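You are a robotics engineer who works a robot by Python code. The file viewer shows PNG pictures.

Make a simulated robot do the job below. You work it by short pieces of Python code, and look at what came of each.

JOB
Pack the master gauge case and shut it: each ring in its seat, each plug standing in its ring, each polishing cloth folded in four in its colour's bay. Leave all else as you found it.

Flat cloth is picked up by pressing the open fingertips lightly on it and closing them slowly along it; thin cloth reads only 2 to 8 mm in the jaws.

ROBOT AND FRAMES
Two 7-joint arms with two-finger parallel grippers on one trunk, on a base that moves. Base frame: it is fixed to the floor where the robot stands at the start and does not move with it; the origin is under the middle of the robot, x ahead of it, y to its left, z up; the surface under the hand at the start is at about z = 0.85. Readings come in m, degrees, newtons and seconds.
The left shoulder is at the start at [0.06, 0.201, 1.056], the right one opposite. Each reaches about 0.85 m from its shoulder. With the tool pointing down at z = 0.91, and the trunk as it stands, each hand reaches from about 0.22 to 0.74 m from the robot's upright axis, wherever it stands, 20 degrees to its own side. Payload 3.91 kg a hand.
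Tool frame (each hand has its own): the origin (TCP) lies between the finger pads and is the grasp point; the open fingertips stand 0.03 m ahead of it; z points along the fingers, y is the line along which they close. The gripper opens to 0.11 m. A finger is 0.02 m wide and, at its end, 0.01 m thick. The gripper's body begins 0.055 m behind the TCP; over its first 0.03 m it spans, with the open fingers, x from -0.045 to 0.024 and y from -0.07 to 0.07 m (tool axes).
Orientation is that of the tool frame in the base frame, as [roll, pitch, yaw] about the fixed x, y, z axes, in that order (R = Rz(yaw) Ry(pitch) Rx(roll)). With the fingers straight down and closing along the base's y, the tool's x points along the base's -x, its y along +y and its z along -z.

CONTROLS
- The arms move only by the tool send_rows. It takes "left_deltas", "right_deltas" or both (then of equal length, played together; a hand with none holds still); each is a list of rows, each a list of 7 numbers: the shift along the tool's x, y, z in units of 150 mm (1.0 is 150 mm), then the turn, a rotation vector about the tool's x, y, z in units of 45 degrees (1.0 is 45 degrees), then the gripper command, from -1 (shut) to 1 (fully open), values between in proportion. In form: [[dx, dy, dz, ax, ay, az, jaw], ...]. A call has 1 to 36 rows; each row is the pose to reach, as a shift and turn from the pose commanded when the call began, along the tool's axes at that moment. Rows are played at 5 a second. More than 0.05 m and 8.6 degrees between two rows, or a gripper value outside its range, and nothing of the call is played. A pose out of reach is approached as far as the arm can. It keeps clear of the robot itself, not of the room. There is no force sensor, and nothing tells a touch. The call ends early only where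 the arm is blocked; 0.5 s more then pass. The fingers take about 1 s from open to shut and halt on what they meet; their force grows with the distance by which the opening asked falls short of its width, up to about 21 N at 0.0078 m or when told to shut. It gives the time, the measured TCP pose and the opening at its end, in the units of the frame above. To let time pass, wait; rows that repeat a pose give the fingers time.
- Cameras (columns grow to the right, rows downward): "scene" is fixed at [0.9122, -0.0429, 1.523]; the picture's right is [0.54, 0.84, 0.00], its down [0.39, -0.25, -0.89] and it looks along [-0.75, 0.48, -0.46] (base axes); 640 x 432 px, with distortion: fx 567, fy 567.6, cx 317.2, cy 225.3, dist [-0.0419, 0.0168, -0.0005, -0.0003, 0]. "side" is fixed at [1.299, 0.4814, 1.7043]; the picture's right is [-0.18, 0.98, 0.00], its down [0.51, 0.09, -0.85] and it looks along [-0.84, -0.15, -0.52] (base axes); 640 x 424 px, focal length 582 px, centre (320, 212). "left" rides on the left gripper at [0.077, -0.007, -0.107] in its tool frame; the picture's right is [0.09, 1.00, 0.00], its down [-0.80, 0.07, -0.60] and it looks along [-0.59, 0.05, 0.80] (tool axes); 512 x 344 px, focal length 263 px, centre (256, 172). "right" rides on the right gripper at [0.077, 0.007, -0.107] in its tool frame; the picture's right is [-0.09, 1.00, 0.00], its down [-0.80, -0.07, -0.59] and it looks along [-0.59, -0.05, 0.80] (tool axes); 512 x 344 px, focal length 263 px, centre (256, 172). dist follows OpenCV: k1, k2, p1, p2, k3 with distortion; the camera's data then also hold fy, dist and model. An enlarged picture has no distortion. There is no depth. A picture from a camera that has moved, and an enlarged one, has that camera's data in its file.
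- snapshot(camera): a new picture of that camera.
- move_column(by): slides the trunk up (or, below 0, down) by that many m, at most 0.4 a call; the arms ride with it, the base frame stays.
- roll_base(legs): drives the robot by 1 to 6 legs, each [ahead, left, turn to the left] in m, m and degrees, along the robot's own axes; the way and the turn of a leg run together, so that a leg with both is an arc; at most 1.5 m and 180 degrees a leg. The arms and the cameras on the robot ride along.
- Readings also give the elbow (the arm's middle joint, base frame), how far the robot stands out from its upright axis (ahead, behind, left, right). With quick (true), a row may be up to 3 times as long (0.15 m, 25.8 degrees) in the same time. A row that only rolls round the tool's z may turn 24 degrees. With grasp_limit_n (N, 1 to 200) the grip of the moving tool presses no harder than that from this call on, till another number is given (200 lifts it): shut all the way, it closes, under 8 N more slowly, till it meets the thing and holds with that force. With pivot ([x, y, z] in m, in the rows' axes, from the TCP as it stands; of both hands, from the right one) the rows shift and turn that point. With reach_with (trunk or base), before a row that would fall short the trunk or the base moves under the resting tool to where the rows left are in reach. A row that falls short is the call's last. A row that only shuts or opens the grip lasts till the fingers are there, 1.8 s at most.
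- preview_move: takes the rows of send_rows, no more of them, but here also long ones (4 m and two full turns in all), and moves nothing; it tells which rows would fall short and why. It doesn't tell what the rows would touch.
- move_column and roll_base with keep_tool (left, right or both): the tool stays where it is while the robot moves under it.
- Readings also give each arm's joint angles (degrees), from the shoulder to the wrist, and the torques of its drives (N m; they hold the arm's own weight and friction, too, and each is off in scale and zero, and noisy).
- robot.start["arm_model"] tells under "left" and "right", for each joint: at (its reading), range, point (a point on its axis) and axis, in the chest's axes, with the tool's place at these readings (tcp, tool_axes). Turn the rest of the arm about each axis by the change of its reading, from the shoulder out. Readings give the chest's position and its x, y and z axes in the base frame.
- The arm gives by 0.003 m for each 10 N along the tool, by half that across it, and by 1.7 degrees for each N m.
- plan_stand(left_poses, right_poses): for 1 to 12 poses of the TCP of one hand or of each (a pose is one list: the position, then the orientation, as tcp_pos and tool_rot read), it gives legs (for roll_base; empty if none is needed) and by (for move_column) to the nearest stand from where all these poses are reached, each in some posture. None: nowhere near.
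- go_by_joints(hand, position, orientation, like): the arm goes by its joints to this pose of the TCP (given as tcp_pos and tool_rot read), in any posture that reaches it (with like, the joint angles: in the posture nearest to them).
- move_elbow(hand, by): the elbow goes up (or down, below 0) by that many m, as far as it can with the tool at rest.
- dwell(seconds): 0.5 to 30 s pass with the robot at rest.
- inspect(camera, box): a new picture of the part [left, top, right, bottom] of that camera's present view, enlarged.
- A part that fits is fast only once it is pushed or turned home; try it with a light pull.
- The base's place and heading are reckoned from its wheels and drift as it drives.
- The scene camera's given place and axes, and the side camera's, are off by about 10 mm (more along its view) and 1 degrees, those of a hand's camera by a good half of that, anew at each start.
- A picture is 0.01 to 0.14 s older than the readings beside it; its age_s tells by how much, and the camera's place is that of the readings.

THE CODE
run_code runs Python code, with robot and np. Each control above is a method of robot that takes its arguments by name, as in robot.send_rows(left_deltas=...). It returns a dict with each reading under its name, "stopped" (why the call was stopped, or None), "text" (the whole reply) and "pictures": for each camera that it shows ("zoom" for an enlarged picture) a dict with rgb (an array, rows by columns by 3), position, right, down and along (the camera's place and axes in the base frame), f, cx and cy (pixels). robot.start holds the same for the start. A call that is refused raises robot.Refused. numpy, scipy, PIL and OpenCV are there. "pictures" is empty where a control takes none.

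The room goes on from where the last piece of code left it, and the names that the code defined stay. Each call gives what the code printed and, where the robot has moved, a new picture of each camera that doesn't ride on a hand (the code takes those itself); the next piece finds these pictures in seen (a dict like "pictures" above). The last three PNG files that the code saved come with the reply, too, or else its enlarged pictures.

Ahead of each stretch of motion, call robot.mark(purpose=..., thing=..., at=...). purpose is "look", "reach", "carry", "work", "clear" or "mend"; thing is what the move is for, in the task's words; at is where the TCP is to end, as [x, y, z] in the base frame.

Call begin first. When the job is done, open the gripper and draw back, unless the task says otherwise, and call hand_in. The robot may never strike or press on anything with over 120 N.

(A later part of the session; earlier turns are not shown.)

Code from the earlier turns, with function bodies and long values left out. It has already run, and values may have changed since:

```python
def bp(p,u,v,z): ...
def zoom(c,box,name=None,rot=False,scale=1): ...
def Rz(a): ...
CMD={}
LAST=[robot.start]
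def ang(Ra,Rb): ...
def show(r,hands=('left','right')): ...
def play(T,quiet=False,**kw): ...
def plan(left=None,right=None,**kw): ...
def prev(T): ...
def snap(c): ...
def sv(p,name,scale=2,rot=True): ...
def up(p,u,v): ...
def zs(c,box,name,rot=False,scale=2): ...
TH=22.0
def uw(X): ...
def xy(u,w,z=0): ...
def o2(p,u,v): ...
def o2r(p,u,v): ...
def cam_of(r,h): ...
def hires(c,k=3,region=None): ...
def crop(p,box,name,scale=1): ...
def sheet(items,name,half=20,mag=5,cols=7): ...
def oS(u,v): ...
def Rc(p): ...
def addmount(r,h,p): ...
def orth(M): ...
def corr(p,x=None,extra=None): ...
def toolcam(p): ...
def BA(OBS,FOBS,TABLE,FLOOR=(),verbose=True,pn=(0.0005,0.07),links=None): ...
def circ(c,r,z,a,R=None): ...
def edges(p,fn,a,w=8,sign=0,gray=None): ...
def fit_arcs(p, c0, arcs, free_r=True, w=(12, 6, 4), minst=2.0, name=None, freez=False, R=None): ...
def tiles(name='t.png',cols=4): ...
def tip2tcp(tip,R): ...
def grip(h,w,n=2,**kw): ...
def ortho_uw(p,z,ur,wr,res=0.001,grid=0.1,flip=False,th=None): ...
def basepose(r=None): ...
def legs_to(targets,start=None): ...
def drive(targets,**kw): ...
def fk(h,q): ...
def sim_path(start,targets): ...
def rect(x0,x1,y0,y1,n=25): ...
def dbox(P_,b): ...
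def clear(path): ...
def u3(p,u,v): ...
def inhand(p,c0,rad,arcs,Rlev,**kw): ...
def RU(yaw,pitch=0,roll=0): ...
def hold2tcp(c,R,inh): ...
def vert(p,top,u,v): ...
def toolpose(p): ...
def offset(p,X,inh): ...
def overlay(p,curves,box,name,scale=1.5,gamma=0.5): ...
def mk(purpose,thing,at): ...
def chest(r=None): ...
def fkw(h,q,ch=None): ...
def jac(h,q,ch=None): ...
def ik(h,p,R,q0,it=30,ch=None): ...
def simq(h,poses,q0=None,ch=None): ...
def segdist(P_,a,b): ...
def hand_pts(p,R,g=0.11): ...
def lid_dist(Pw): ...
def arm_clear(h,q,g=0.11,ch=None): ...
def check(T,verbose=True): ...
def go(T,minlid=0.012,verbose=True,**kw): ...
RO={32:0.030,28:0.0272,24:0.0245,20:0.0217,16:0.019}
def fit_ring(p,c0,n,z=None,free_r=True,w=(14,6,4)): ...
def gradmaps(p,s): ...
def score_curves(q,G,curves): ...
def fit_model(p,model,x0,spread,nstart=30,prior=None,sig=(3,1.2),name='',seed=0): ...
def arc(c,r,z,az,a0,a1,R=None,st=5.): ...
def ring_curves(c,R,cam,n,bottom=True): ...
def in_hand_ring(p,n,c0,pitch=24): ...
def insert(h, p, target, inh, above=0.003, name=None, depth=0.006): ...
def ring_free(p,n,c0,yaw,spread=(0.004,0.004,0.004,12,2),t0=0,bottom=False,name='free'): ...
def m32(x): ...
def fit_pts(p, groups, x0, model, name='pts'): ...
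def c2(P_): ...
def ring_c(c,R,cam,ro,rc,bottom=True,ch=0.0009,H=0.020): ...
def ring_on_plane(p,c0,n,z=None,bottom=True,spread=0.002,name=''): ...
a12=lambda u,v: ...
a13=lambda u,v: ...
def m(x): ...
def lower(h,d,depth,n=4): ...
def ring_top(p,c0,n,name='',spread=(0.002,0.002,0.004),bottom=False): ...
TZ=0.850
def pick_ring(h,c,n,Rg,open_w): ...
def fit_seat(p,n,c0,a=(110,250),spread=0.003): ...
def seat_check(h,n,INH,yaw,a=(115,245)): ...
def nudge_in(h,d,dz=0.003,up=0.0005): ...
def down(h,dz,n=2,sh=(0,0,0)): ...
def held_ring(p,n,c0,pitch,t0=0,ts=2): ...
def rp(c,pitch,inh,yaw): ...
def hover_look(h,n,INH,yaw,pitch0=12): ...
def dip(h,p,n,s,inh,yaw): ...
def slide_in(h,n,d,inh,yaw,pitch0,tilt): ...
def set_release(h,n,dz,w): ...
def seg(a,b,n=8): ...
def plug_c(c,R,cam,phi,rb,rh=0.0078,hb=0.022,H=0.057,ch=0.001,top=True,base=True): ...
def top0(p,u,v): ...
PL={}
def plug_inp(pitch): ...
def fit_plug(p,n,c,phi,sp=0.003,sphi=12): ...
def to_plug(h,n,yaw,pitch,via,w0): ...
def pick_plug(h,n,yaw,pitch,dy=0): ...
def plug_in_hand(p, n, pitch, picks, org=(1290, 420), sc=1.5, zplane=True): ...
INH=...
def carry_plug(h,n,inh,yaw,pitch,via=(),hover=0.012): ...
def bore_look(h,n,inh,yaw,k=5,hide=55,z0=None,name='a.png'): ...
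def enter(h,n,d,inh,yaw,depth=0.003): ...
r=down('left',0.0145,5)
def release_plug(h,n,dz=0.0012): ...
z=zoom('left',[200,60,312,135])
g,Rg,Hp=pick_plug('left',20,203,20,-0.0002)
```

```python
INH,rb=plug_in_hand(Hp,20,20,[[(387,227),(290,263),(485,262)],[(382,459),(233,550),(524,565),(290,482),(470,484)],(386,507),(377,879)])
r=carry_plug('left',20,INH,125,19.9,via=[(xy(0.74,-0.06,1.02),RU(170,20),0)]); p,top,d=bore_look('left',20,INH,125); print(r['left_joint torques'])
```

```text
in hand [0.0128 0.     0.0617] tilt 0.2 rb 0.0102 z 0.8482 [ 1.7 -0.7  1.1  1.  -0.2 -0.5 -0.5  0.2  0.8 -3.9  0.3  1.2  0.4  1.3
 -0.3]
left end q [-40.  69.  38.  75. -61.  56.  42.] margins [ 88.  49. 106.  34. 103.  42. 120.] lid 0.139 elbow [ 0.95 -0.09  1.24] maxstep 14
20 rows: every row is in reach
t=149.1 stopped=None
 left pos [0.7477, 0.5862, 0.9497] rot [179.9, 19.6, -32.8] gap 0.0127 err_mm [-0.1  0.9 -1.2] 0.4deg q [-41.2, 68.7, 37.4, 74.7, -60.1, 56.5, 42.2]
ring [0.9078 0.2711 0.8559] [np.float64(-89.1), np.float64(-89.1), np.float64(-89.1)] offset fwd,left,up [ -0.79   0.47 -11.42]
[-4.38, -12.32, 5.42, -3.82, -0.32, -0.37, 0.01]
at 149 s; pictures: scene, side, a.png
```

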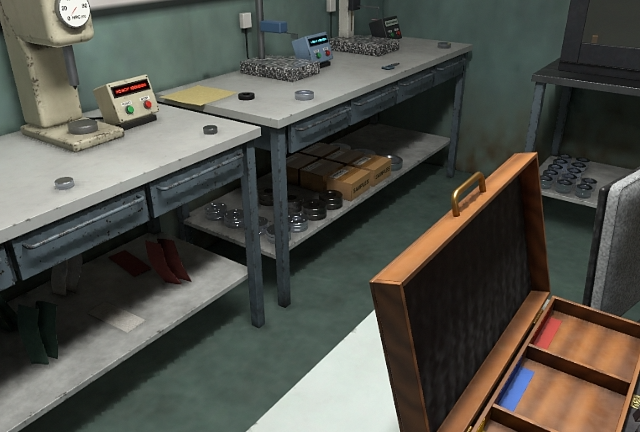

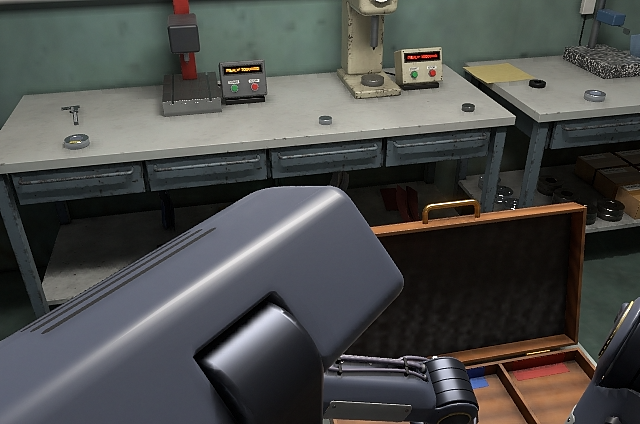

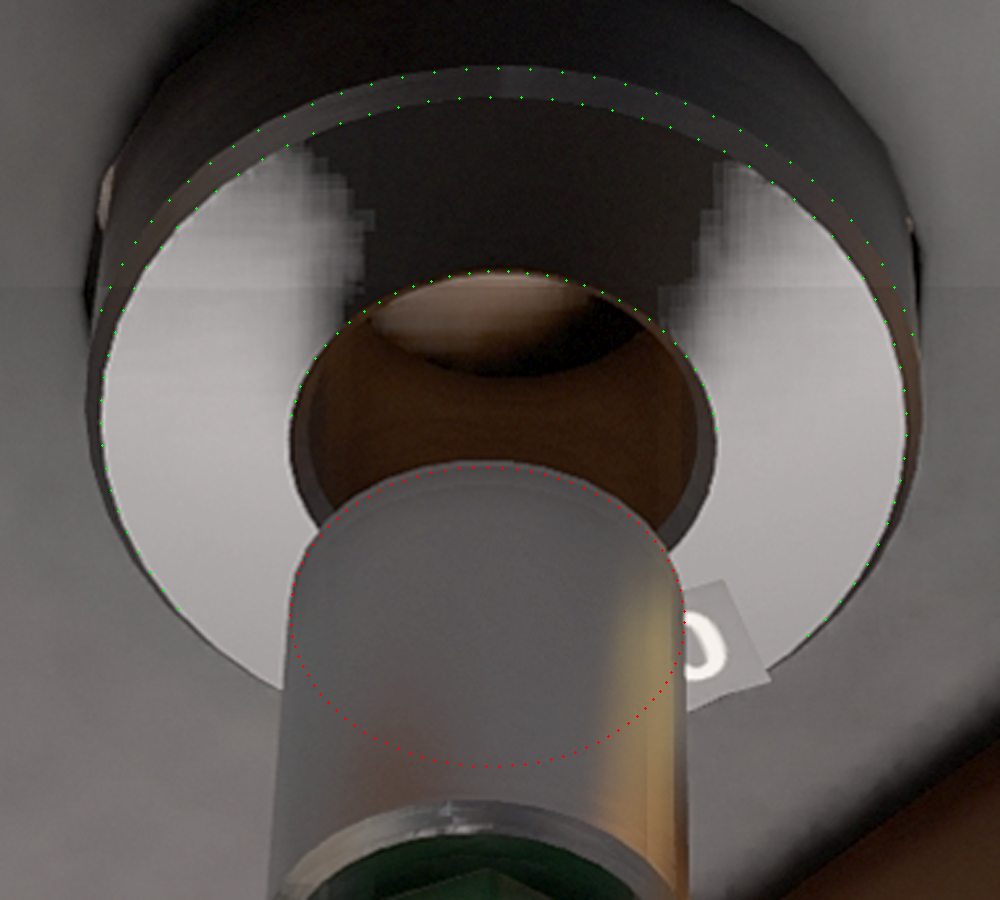

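```python
F=Rz(125+TH); p,top,d=enter('left',20,d+F@[0.0006,0,0],INH,125,0.0045)
```

```text
t=150.5 stopped=None
 left pos [0.7472, 0.5859, 0.936] rot [-179.8, 20.0, -32.7] gap 0.0127 err_mm [-0.5  1.1  1.1] 0.3deg q [-40.9, 69.5, 36.3, 76.0, -61.2, 54.1, 43.3]
[-3.83, -11.66, 4.82, -3.28, -0.2, -0.01, 0.02]
ring [0.9085 0.2702 0.8565] [np.float64(-70.5), np.float64(-70.5), np.float64(-70.5)] offset fwd,left,up [-0.65 -0.21  3.05]
at 151 s; pictures: scene, side, a.png
```

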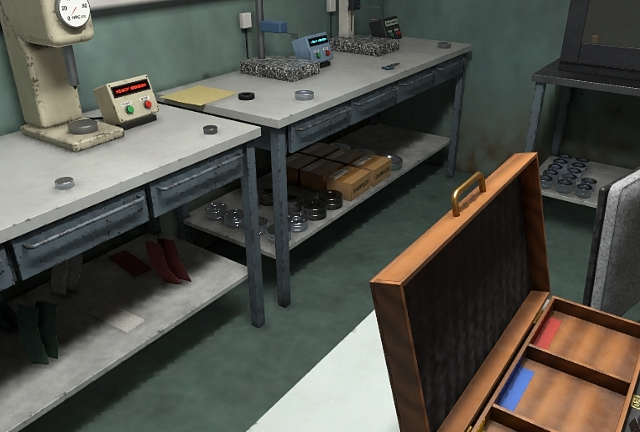

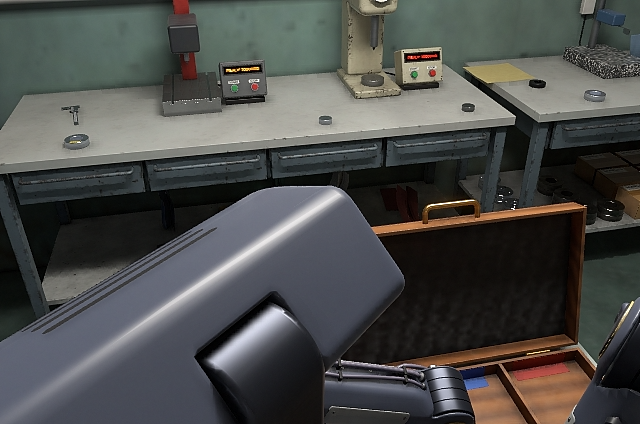

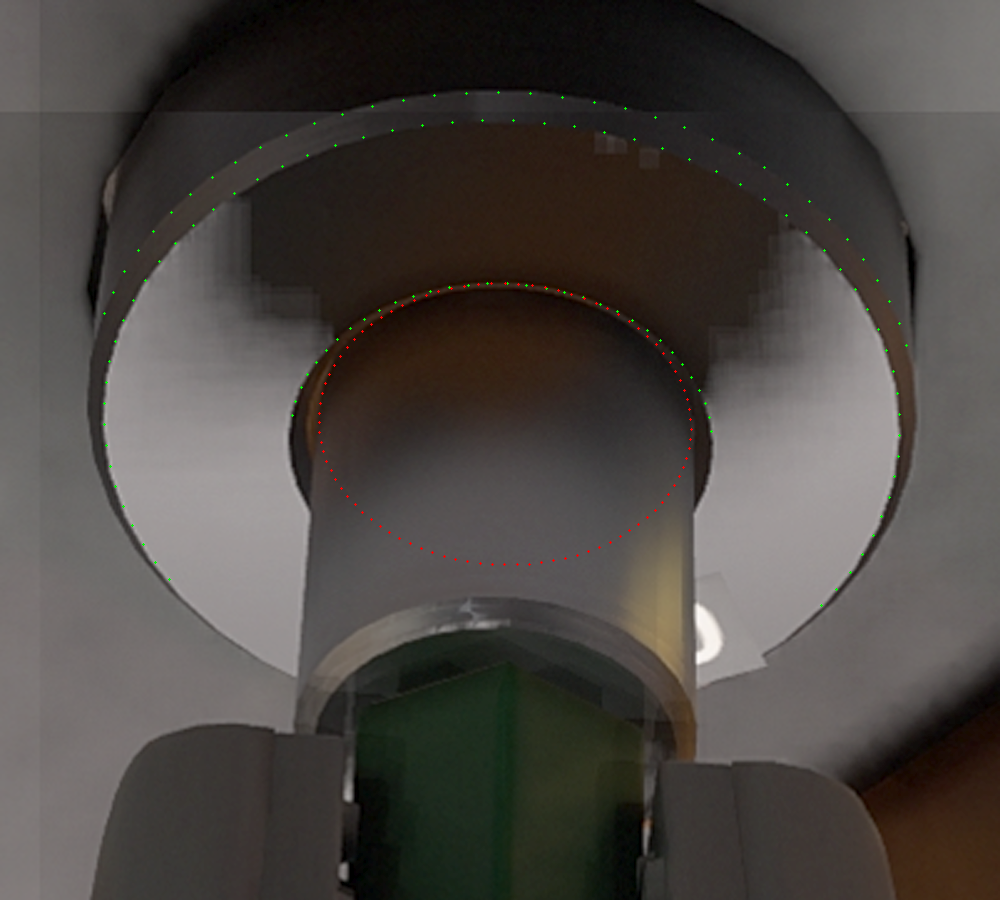

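```python
def sink(h,n,inh,yaw,d,first=0.005,hide=70):
    F=Rz(yaw+TH); z0=LAST[0][h+'_tcp_pos'][2]; dd=F.T@d
    r=down(h,first,3,F@[0,dd[1],0]); moved=z0-r[h+'_tcp_pos'][2]; print('moved',round(moved*1000,1),r[h+'_joint torques'])
    if moved>first-0.0022:
        err=r[h+'_tcp_pos'][2]-CMD[h][0][2]; rest=0.0202-dd[2]-moved-max(0,err-0.0005)*0.5
        r=down(h,rest,4); print(r[h+'_joint torques'])
    return bore_look(h,n,inh,yaw,hide=hide)
p,top,d=sink('left',20,INH,125,d)
```

```text
t=151.4 stopped=None
 left pos [0.7477, 0.5861, 0.9303] rot [-179.9, 20.0, -32.7] gap 0.0127 err_mm [-0.2  1.2  0.4] 0.3deg q [-41.0, 69.8, 35.8, 76.2, -61.5, 53.4, 43.7]
moved 5.7 [-3.74, -11.48, 4.77, -2.89, -0.11, 0.27, -0.02]
t=152.5 stopped=None
 left pos [0.7469, 0.5852, 0.9198] rot [-179.9, 20.0, -32.8] gap 0.0127 err_mm [-1.   0.3  1.3] 0.2deg q [-40.4, 71.2, 36.3, 76.6, -63.6, 52.9, 44.9]
[-3.93, -11.86, 4.67, -2.37, -0.11, 0.25, 0.04]
ring [0.9082 0.2704 0.8561] [np.float64(-59.6), np.float64(-59.6), np.float64(-59.6)] offset fwd,left,up [-0.61 -0.04 19.52]
at 153 s; pictures: scene, side, a.png
```

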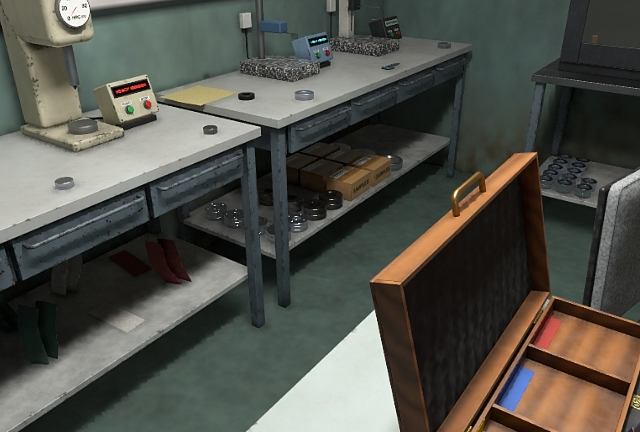

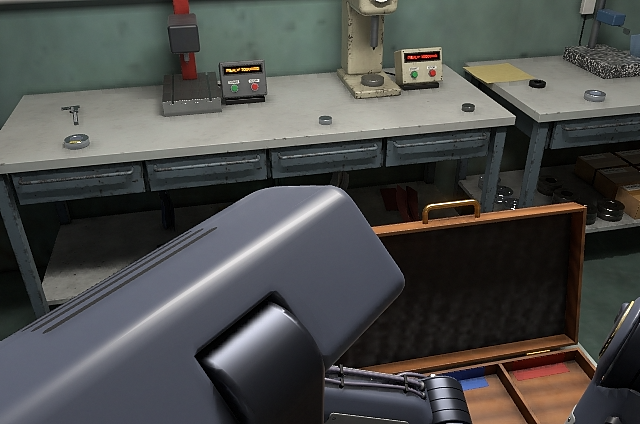

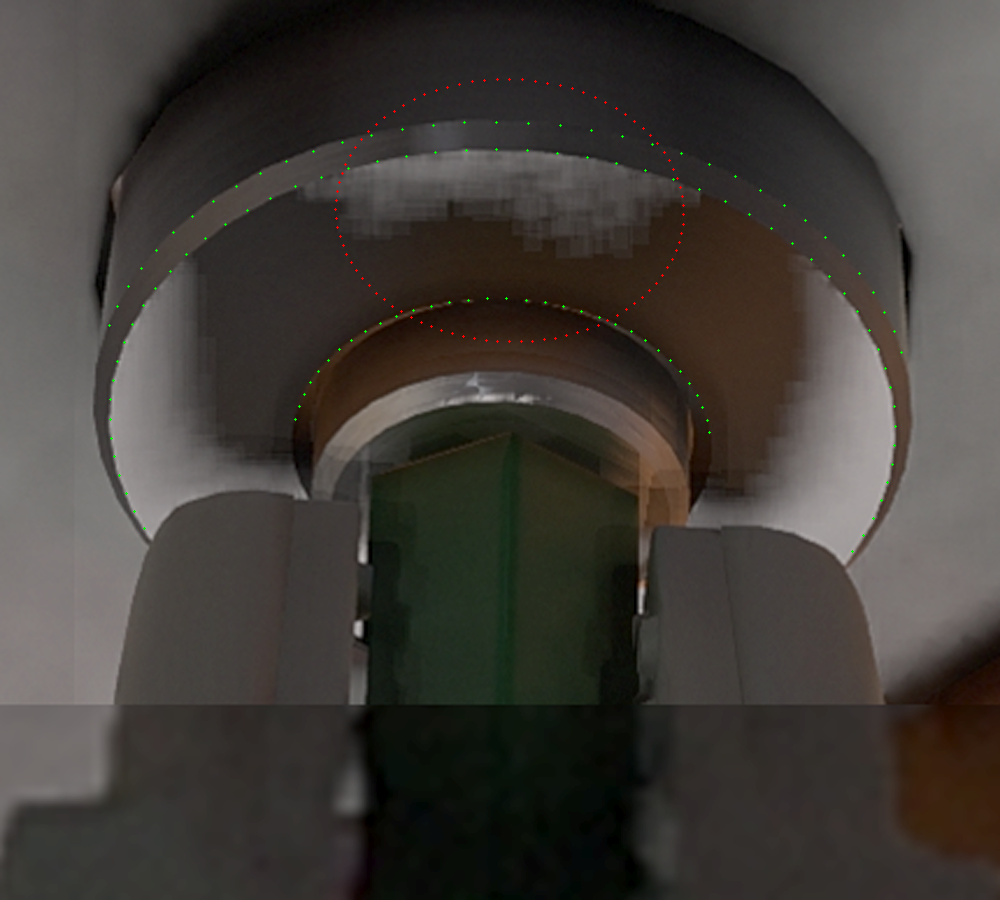

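```python
release_plug('left',20,0.0006)
p=to_plug('left',16,204,10,[(xy(0.85,-0.1,1.03),RU(165,16),0.034)],0.028); tiles()
L9=hires('left',3,(0,0,512,235)); sv(L9,'l.png',1)
```

```text
t=153.7 stopped=None
 left pos [0.7486, 0.5843, 0.9176] rot [-180.0, 20.0, -32.8] gap 0.0279 err_mm [ 0.7 -0.6 -0.3] 0.2deg q [-40.3, 71.2, 36.2, 76.8, -63.6, 52.8, 45.0]
left end q [ 38.  28.  21.  82. -34.  58.  18.] margins [ 89.  48. 106.  37. 101.  53. 118.] lid 0.191 elbow [ 1.05 -0.44  1.3 ] maxstep 8
22 rows: every row is in reach
t=159.3 stopped=None
 left pos [0.8649, -0.1812, 0.9781] rot [-179.9, 9.9, 46.4] gap 0.0392 err_mm [-0.2 -0.8 -0.1] 0.4deg q [37.3, 28.1, 19.6, 82.2, -33.7, 57.2, 17.9]
plug 16 [ 0.7277 -0.4935  0.8499] phi 54.4 [np.float64(-87.9), np.float64(-87.1), np.float64(-87.1)]
at 159 s; pictures: scene, side, t.png, l.png
```

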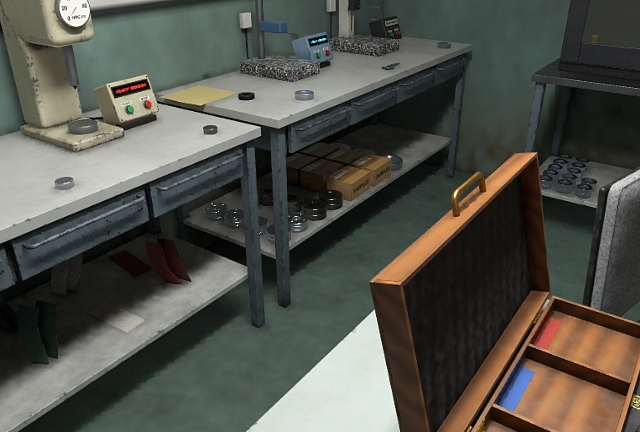

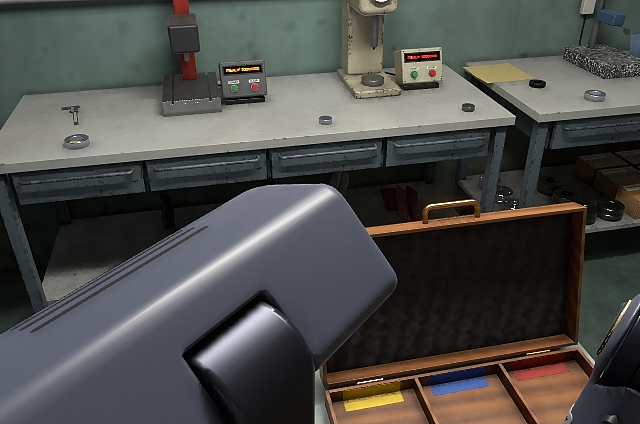

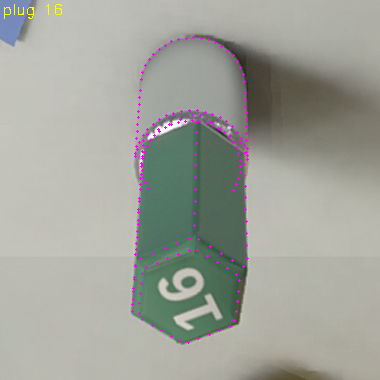

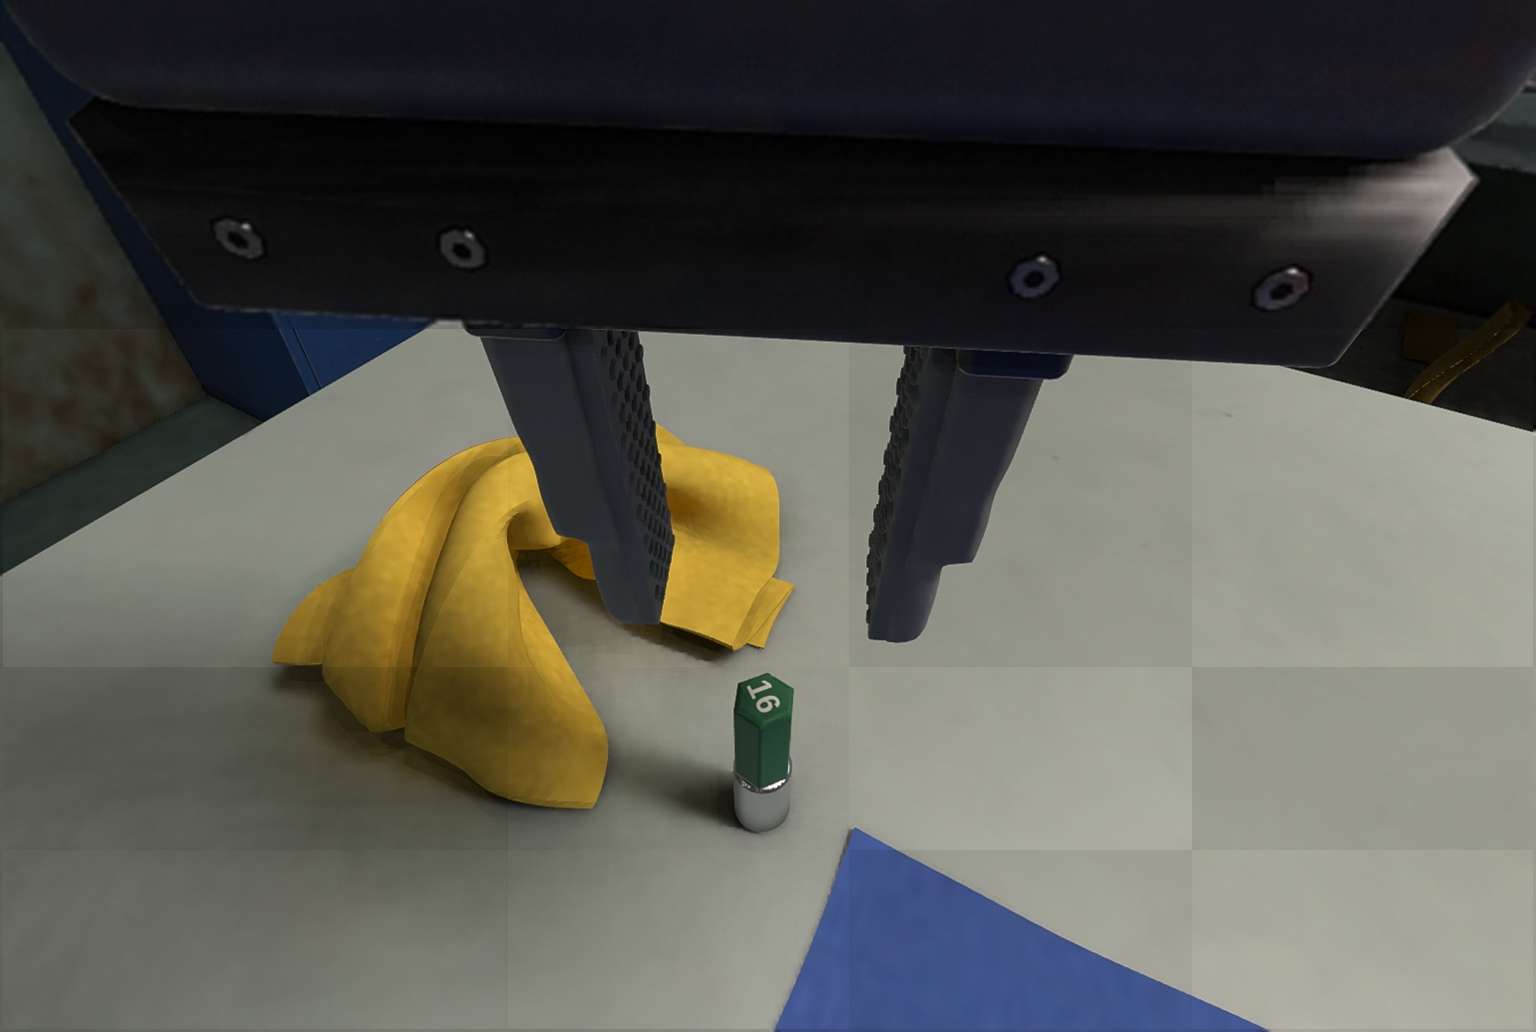

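```python
g,Rg,Hp=pick_plug('left',16,205,10,-0.0001)
```

```text
t=160.5 stopped=None
 left pos [0.8615, -0.1799, 0.9119] rot [-180.0, 9.8, 46.7] gap 0.0290 err_mm [-0.4  2.5 -1.3] 0.4deg q [37.1, 33.9, 16.3, 84.9, -36.7, 48.7, 21.2]
t=161.7 stopped=None
 left pos [0.8617, -0.181, 0.9139] rot [180.0, 9.8, 47.4] gap 0.0128 err_mm [-0.2  1.4  0.7] 0.4deg q [36.9, 34.0, 16.2, 84.7, -36.7, 48.9, 21.6]
at 162 s; pictures: scene, side, a.png
```

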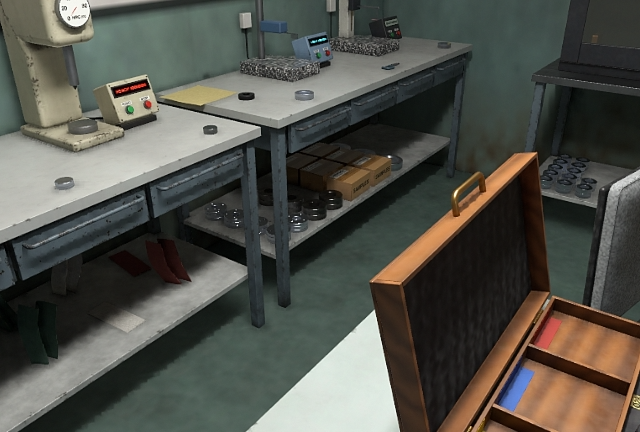

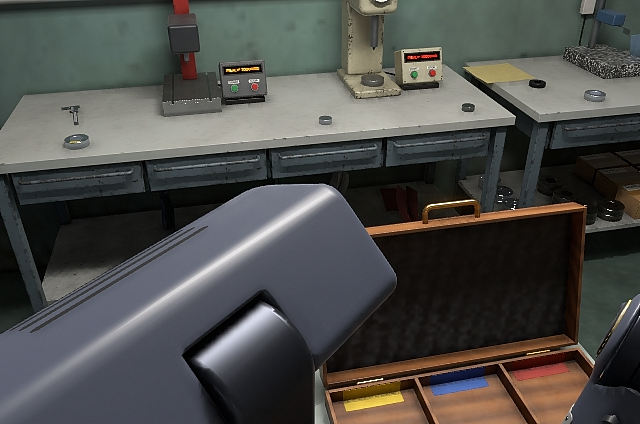

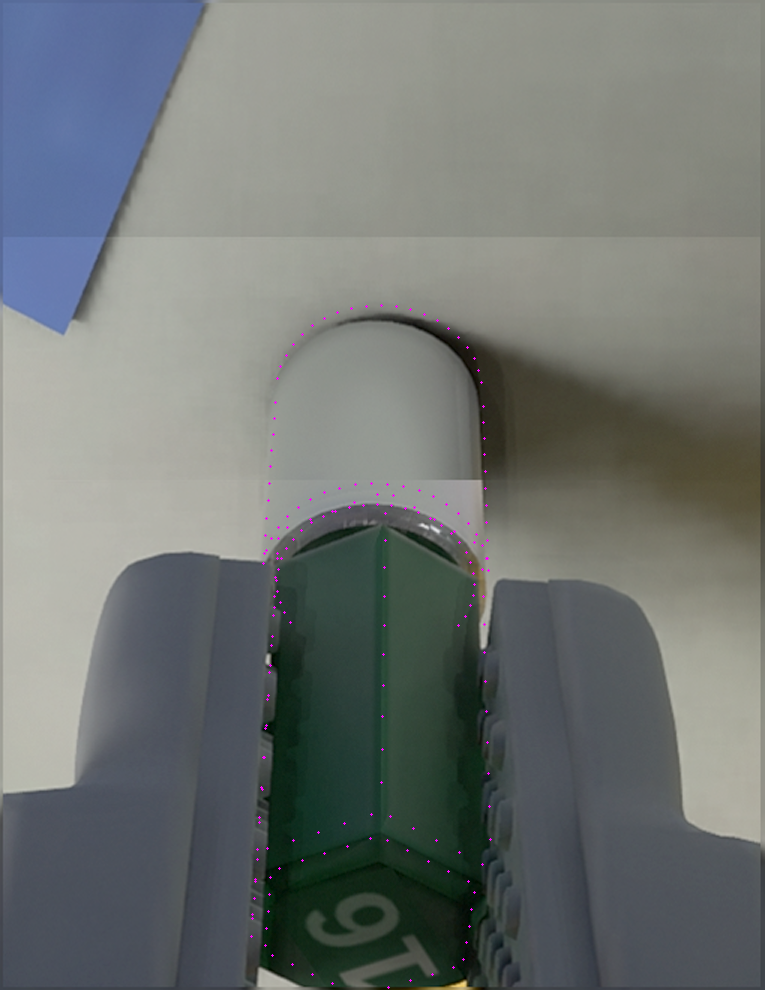

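```python
INH,rb=plug_in_hand(Hp,16,10,[[(380,320),(300,355),(460,356)],[(378,503),(300,530),(455,532),(485,595)],(383,524),(380,833)])
r=carry_plug('left',16,INH,130,9.9); p,top,d=bore_look('left',16,INH,130); print(r['left_joint torques'])
```

```text
in hand [0.0053 0.0002 0.0647] tilt 0.3 rb 0.0080 z 0.8483 [ 1.6 -0.2  0.5  1.  -0.8  0.2 -1.1  0.4 -3.  -0.4  0.8  0.5  0.7 -0.2]
left end q [-33.  60.  38.  87. -53.  61.  42.] margins [ 92.  58. 106.  42. 111.  46. 129.] lid 0.187 elbow [ 0.94 -0.15  1.27] maxstep 7
21 rows: every row is in reach
t=166.3 stopped=None
 left pos [0.7798, 0.4957, 0.9529] rot [-180.0, 9.8, -28.0] gap 0.0002 err_mm [-0.2  1.1 -0.2] 0.1deg q [-33.1, 59.8, 37.1, 86.8, -52.3, 61.0, 41.4]
ring [0.9047 0.1712 0.8563] [np.float64(-114.7), np.float64(-114.7), np.float64(-114.7)] offset fwd,left,up [ -1.8    0.25 -11.76]
[-4.56, -10.01, 5.28, -3.54, -0.16, -0.22, 0.05]
at 166 s; pictures: scene, side, a.png
```

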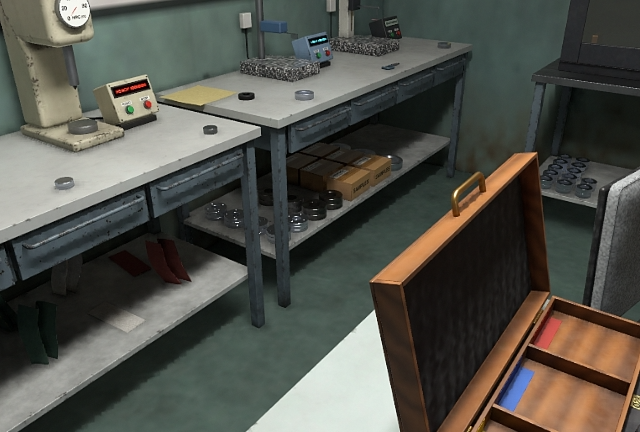

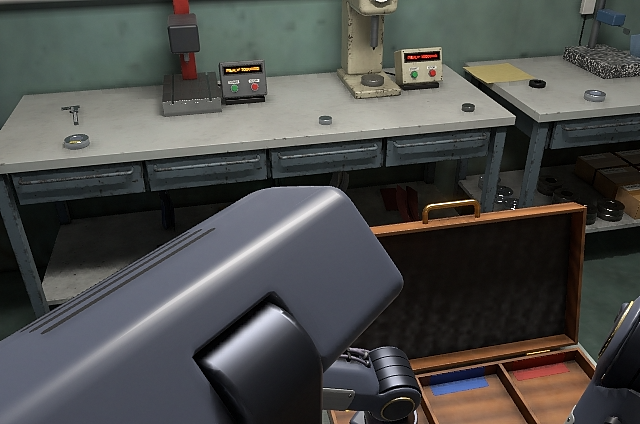

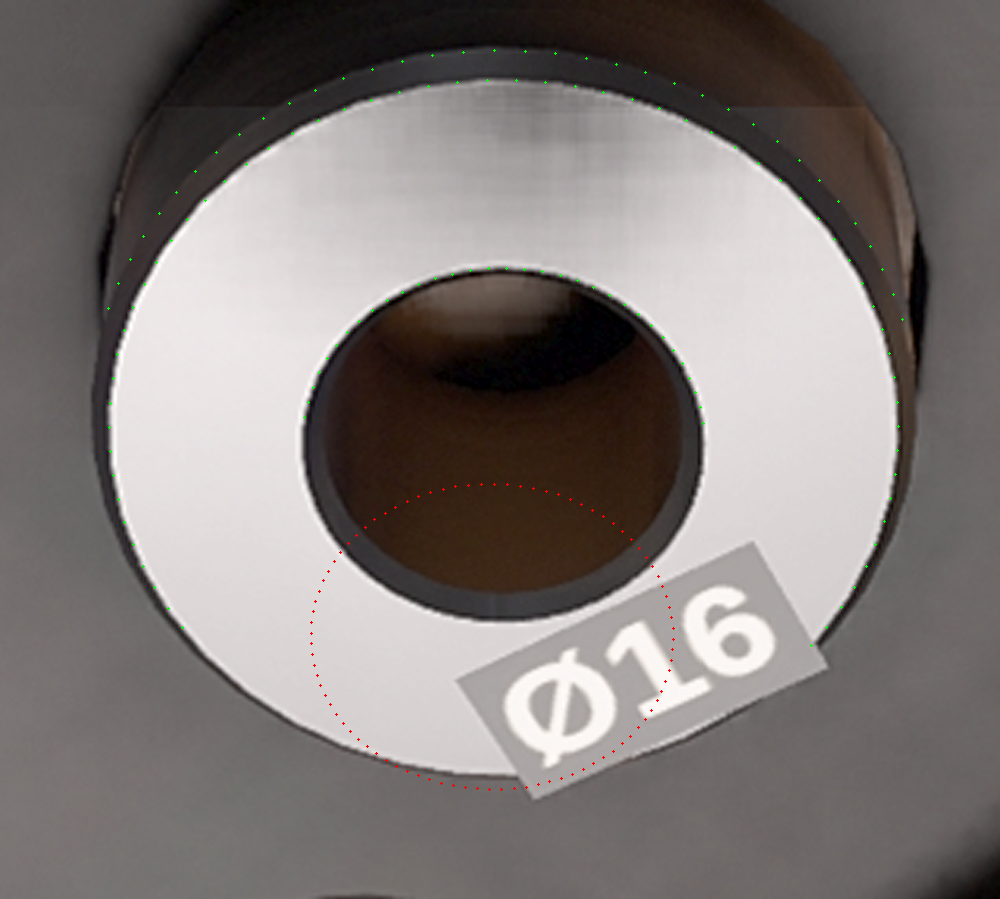

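```python
a=snap('left'); b=snap('right'); sv(a,'l.png'); sv(b,'r.png')
z=zs('side',[0,300,330,424],'a.png',False,2)
```

```text
at 166 s; pictures: l.png, r.png, a.png
```

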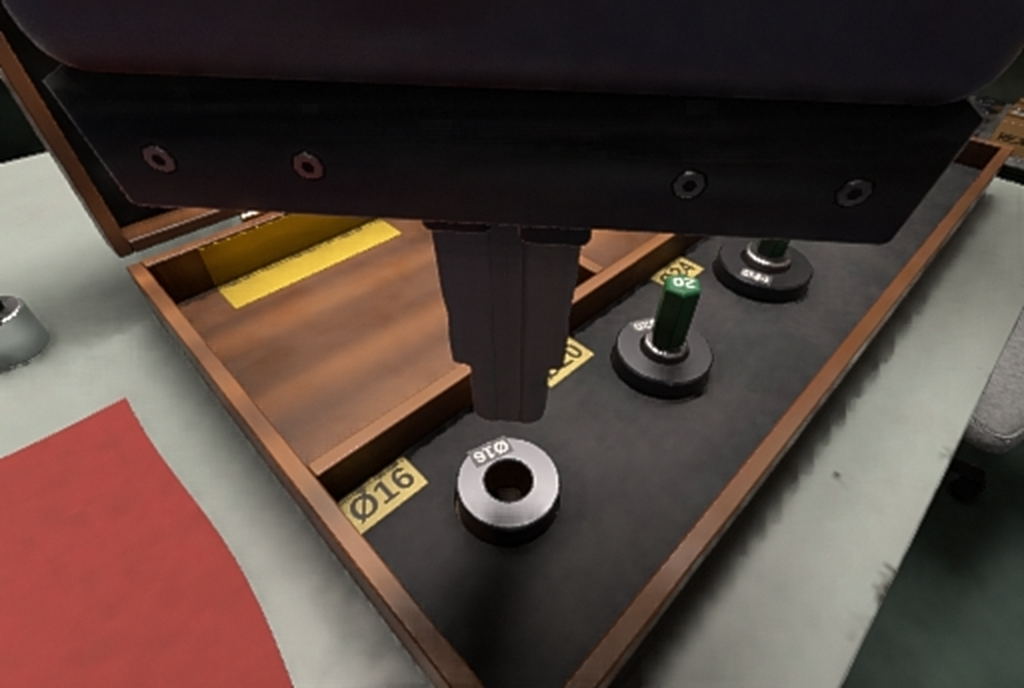

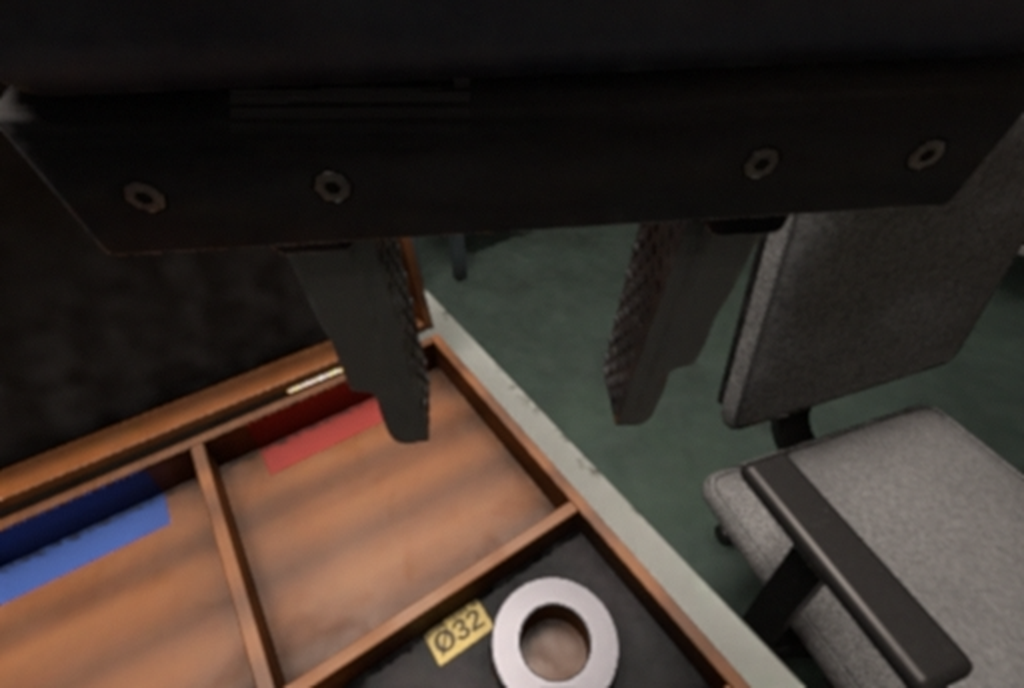

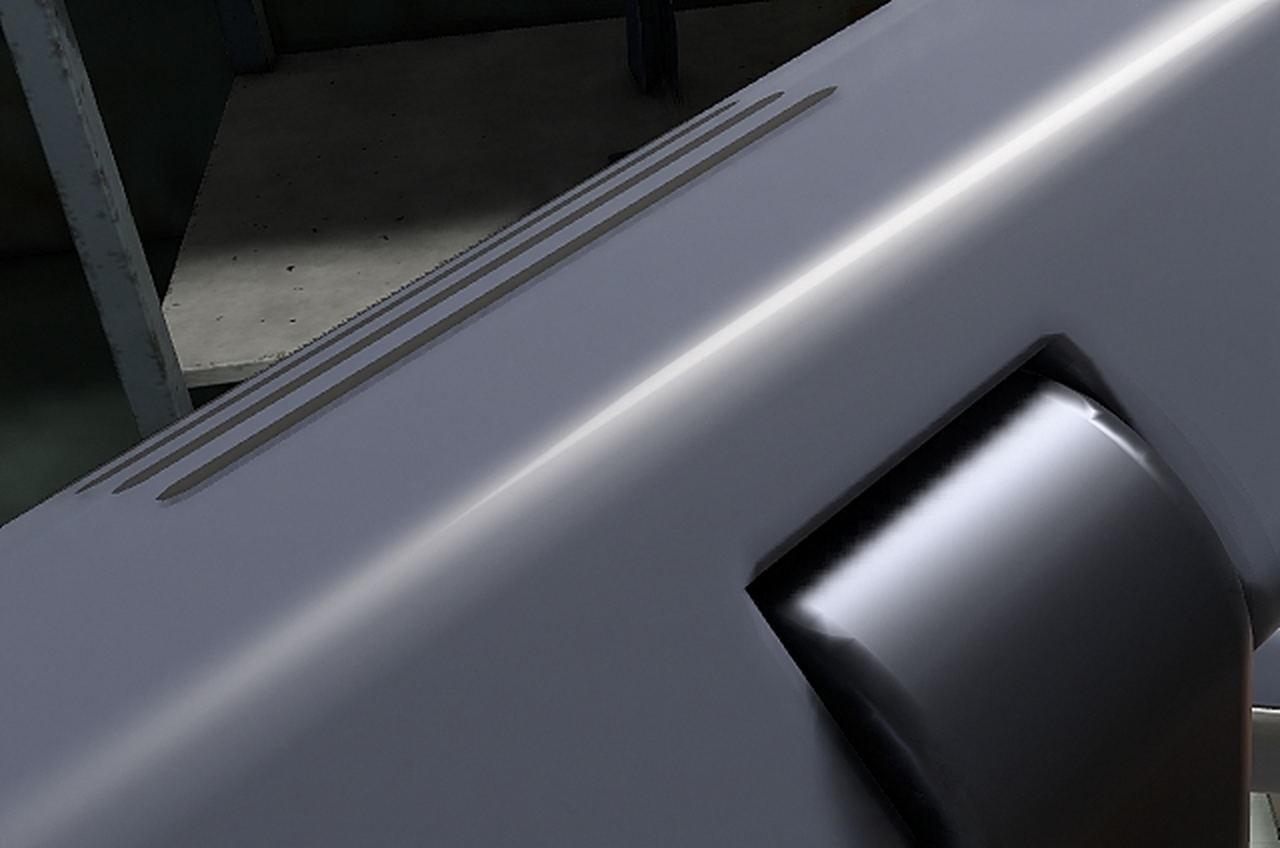

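```python
p0,R0,_=CMD['left']; tp=xy(0.95,-0.22,1.22)
mk('look','the lost plug 16',tp)
r=go(plan(left=[(p0+[0,0,0.08],R0,0.02),(tp,RU(182,-3),0.11)],blend=0.06))
L10=hires('left',3,(0,0,512,235)); sv(L10,'l.png',1)
```

```text
left end q [  9.  -6.  36.  94. -13. 102.  28.] margins [ 96.  59. 101.  52. 113.  13. 128.] lid 0.190 elbow [ 1.22 -0.36  1.37] maxstep 7
13 rows: every row is in reach
t=170.1 stopped=None
 left pos [0.9618, 0.1502, 1.2202] rot [179.9, -2.9, 23.9] gap 0.1075 err_mm [-1.4 -1.7  0.2] 0.2deg q [7.4, -5.5, 34.7, 93.9, -13.5, 102.2, 29.1]
at 170 s; pictures: scene, side, l.png
```

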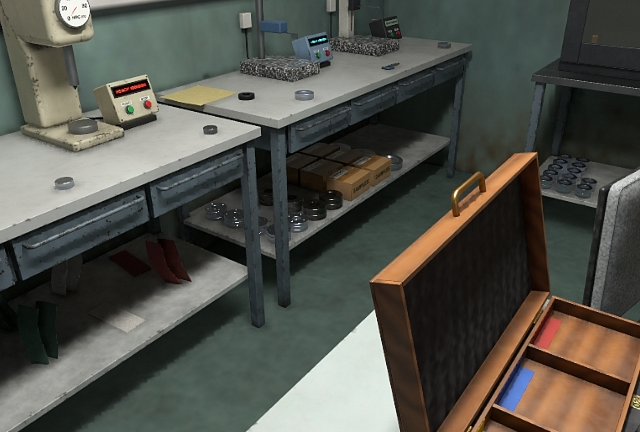

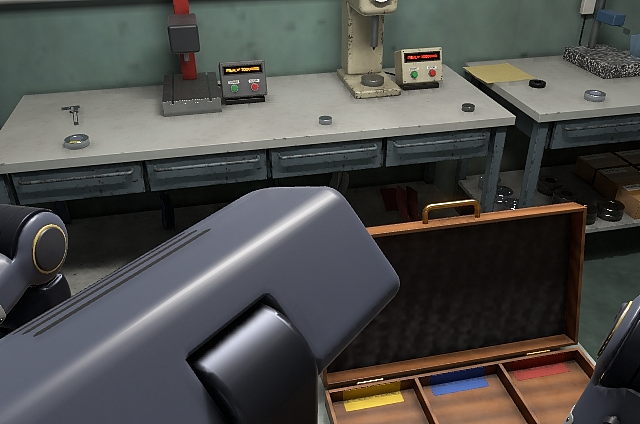

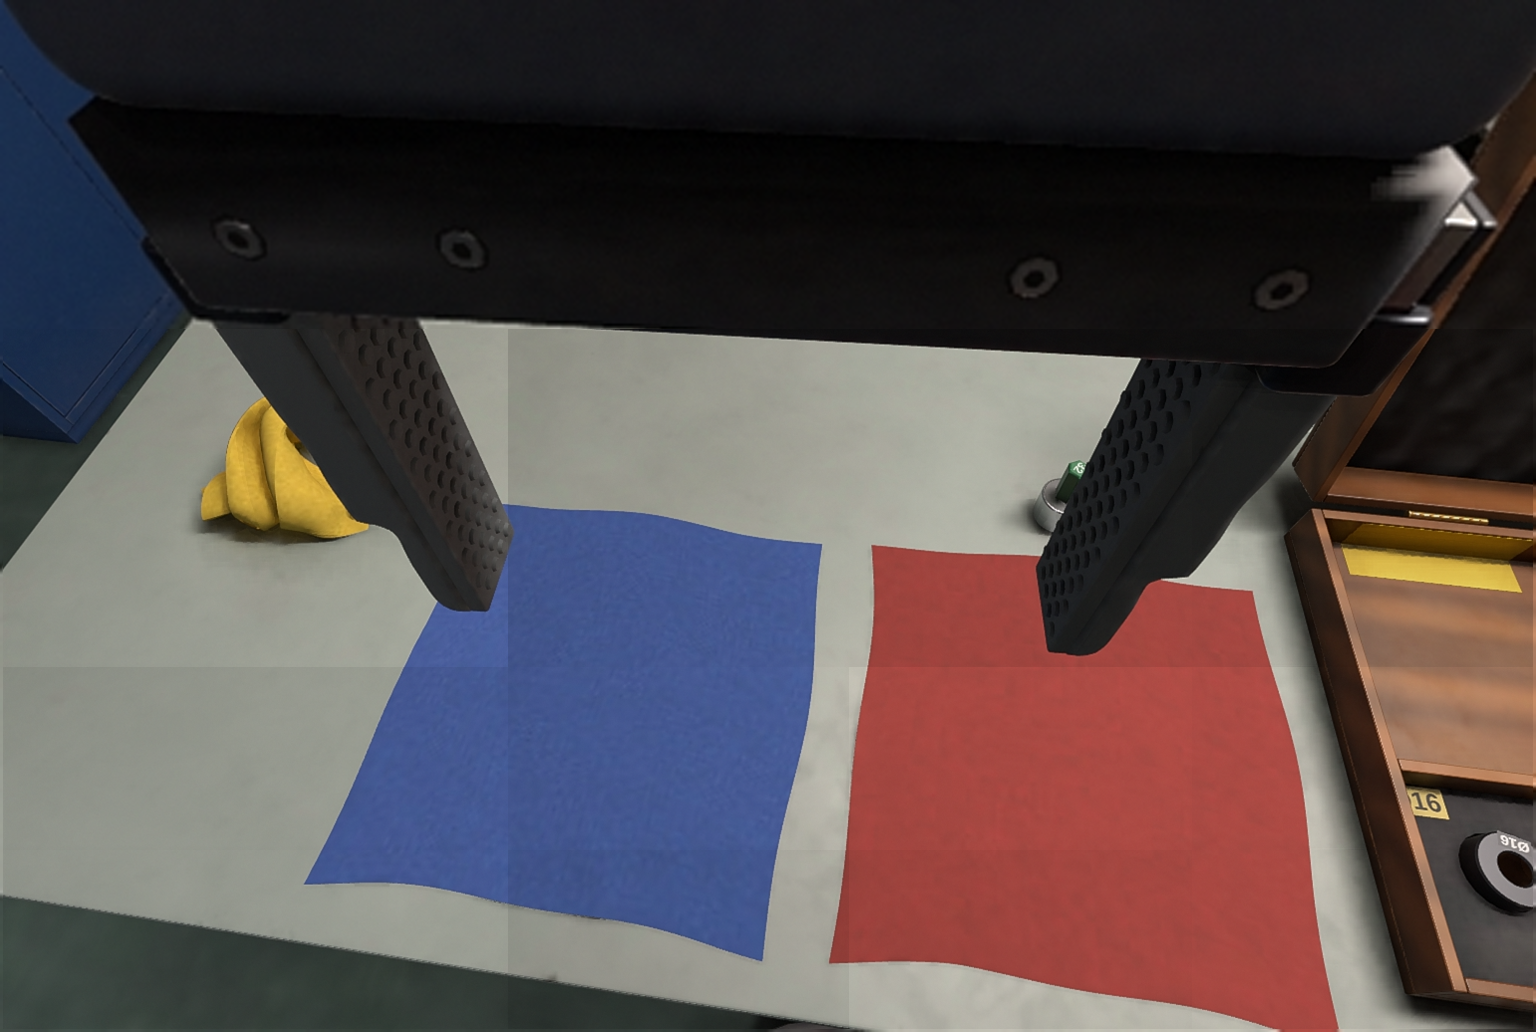

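```python
r=grip('left',0.04,1)
L11=hires('left',3,(0,0,512,235)); sv(L11,'l.png',1)
```

```text
t=171.5 stopped=None
 left pos [0.9613, 0.1506, 1.2206] rot [179.9, -3.1, 23.8] gap 0.0404 err_mm [-1.9 -1.3  0.6] 0.2deg q [7.3, -5.2, 34.9, 93.7, -13.6, 102.4, 29.4]
at 172 s; pictures: scene, side, l.png
```

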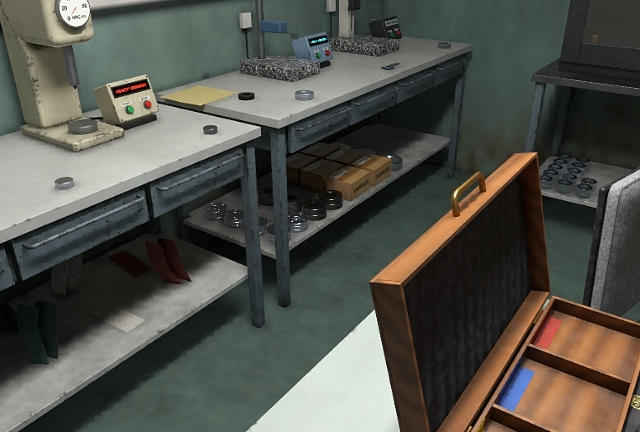

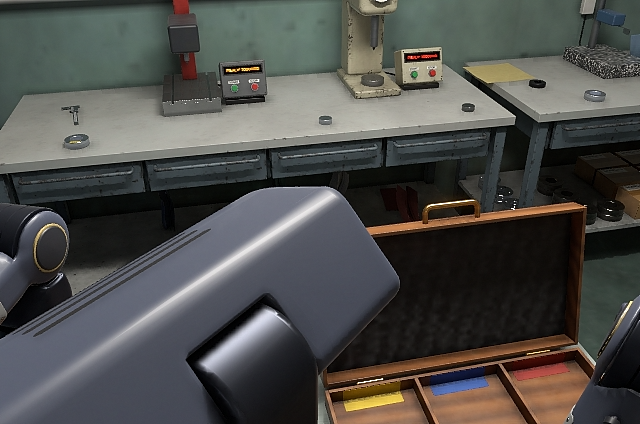

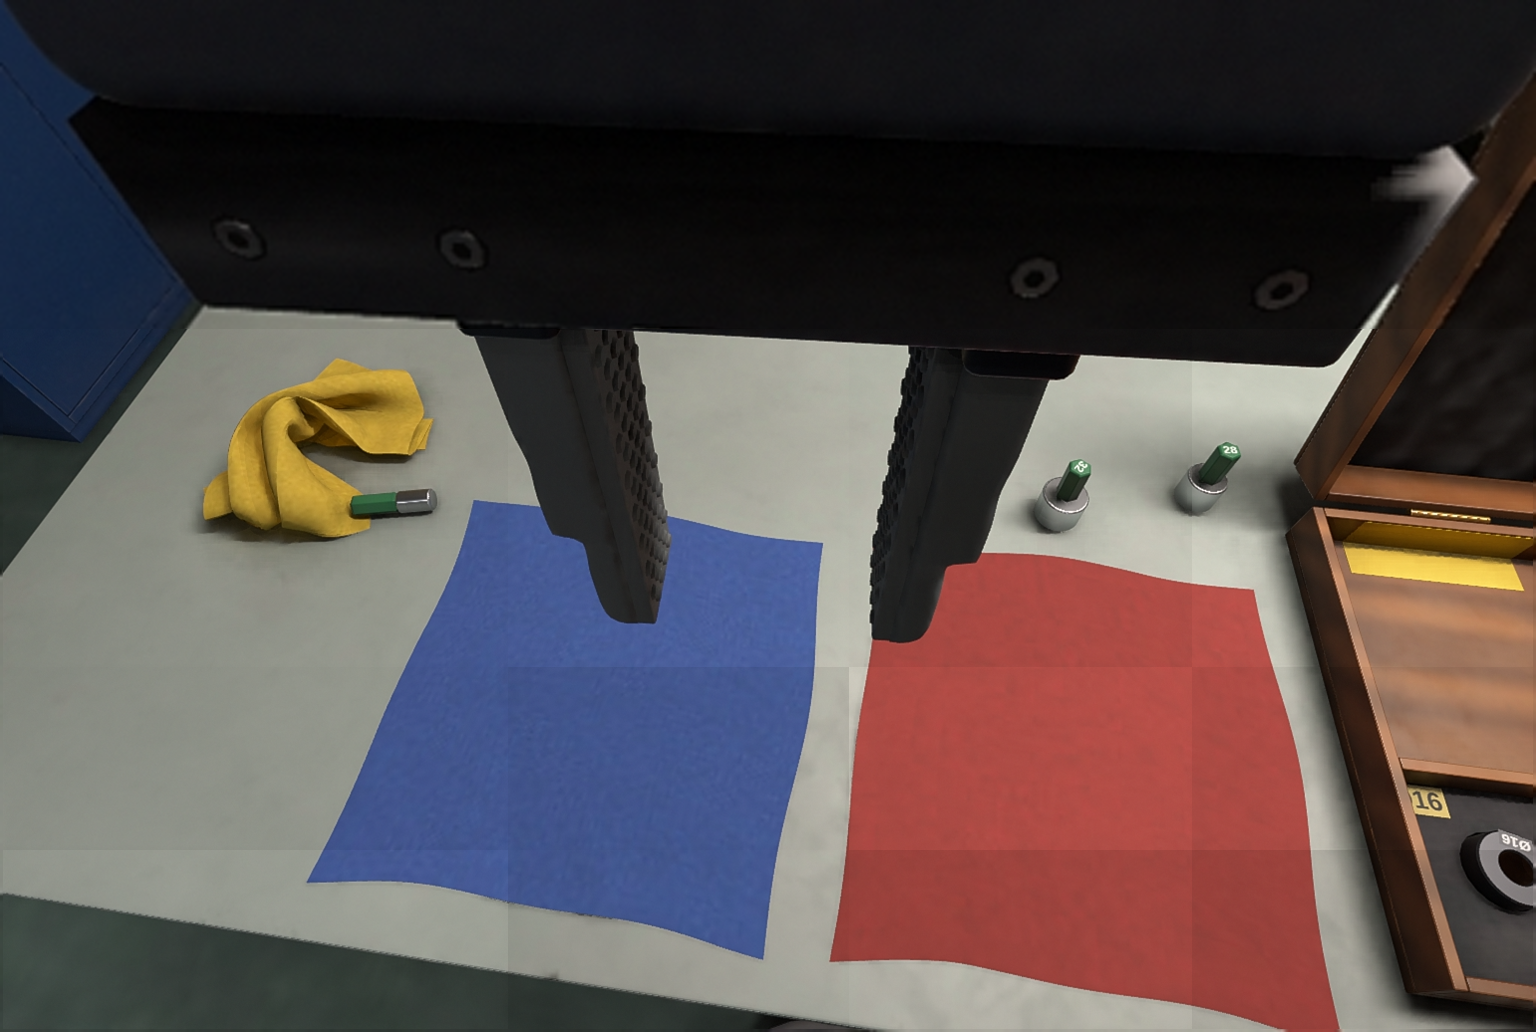

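```python
z=zoom('left',[345,160,425,200]); z['cam']='left'; sv(z,'a.png',2.5)
q=corr(L11); A=bp(q,1536-350,1032-506,TZ+0.009); B=bp(q,1536-432,1032-501,TZ+0.008); print(uw(A),uw(B),np.linalg.norm(A-B))
ax=(B-A)/np.linalg.norm(B-A); yawP=np.degrees(np.arctan2(*uw(-ax)[1::-1])); print(yawP)
for pit in (-30,-36,-42):
    Rg=RU(yawP,pit); low=B-ax*0.040; low[2]=TZ+0.001; g=low-Rg@[-0.0096,0,0.03]
    T=plan(left=[(g-Rg[:,2]*0.07+[0,0,0.02],Rg,0.035),(g,Rg,0.03)]); print(pit); check(T)
```

```text
[ 0.7393 -0.5542  0.859 ] [ 0.7278 -0.4967  0.858 ] 0.05866900954575081
-78.61926682237156
-30
left end q [43. 50.  2. 53. 10. 78. 57.] margins [ 86.  68. 114.  44. 151.  14. 114.] lid 0.419 elbow [ 0.99 -0.48  1.2 ] maxstep 9
17 rows: every row is in reach
-36
left end q [45. 53.  1. 49. 15. 84. 55.] margins [ 83.  65. 114.  38. 149.  14. 116.] lid 0.419 elbow [ 0.99 -0.49  1.18] maxstep 10
17 rows: every row is in reach
-42
left end q [47. 57.  1. 43. 20. 89. 53.] margins [ 81.  61. 114.  31. 144.  12. 117.] lid 0.419 elbow [ 0.98 -0.5   1.16] maxstep 13
17 rows: every row is in reach
at 172 s; pictures: scene, side, a.png
```

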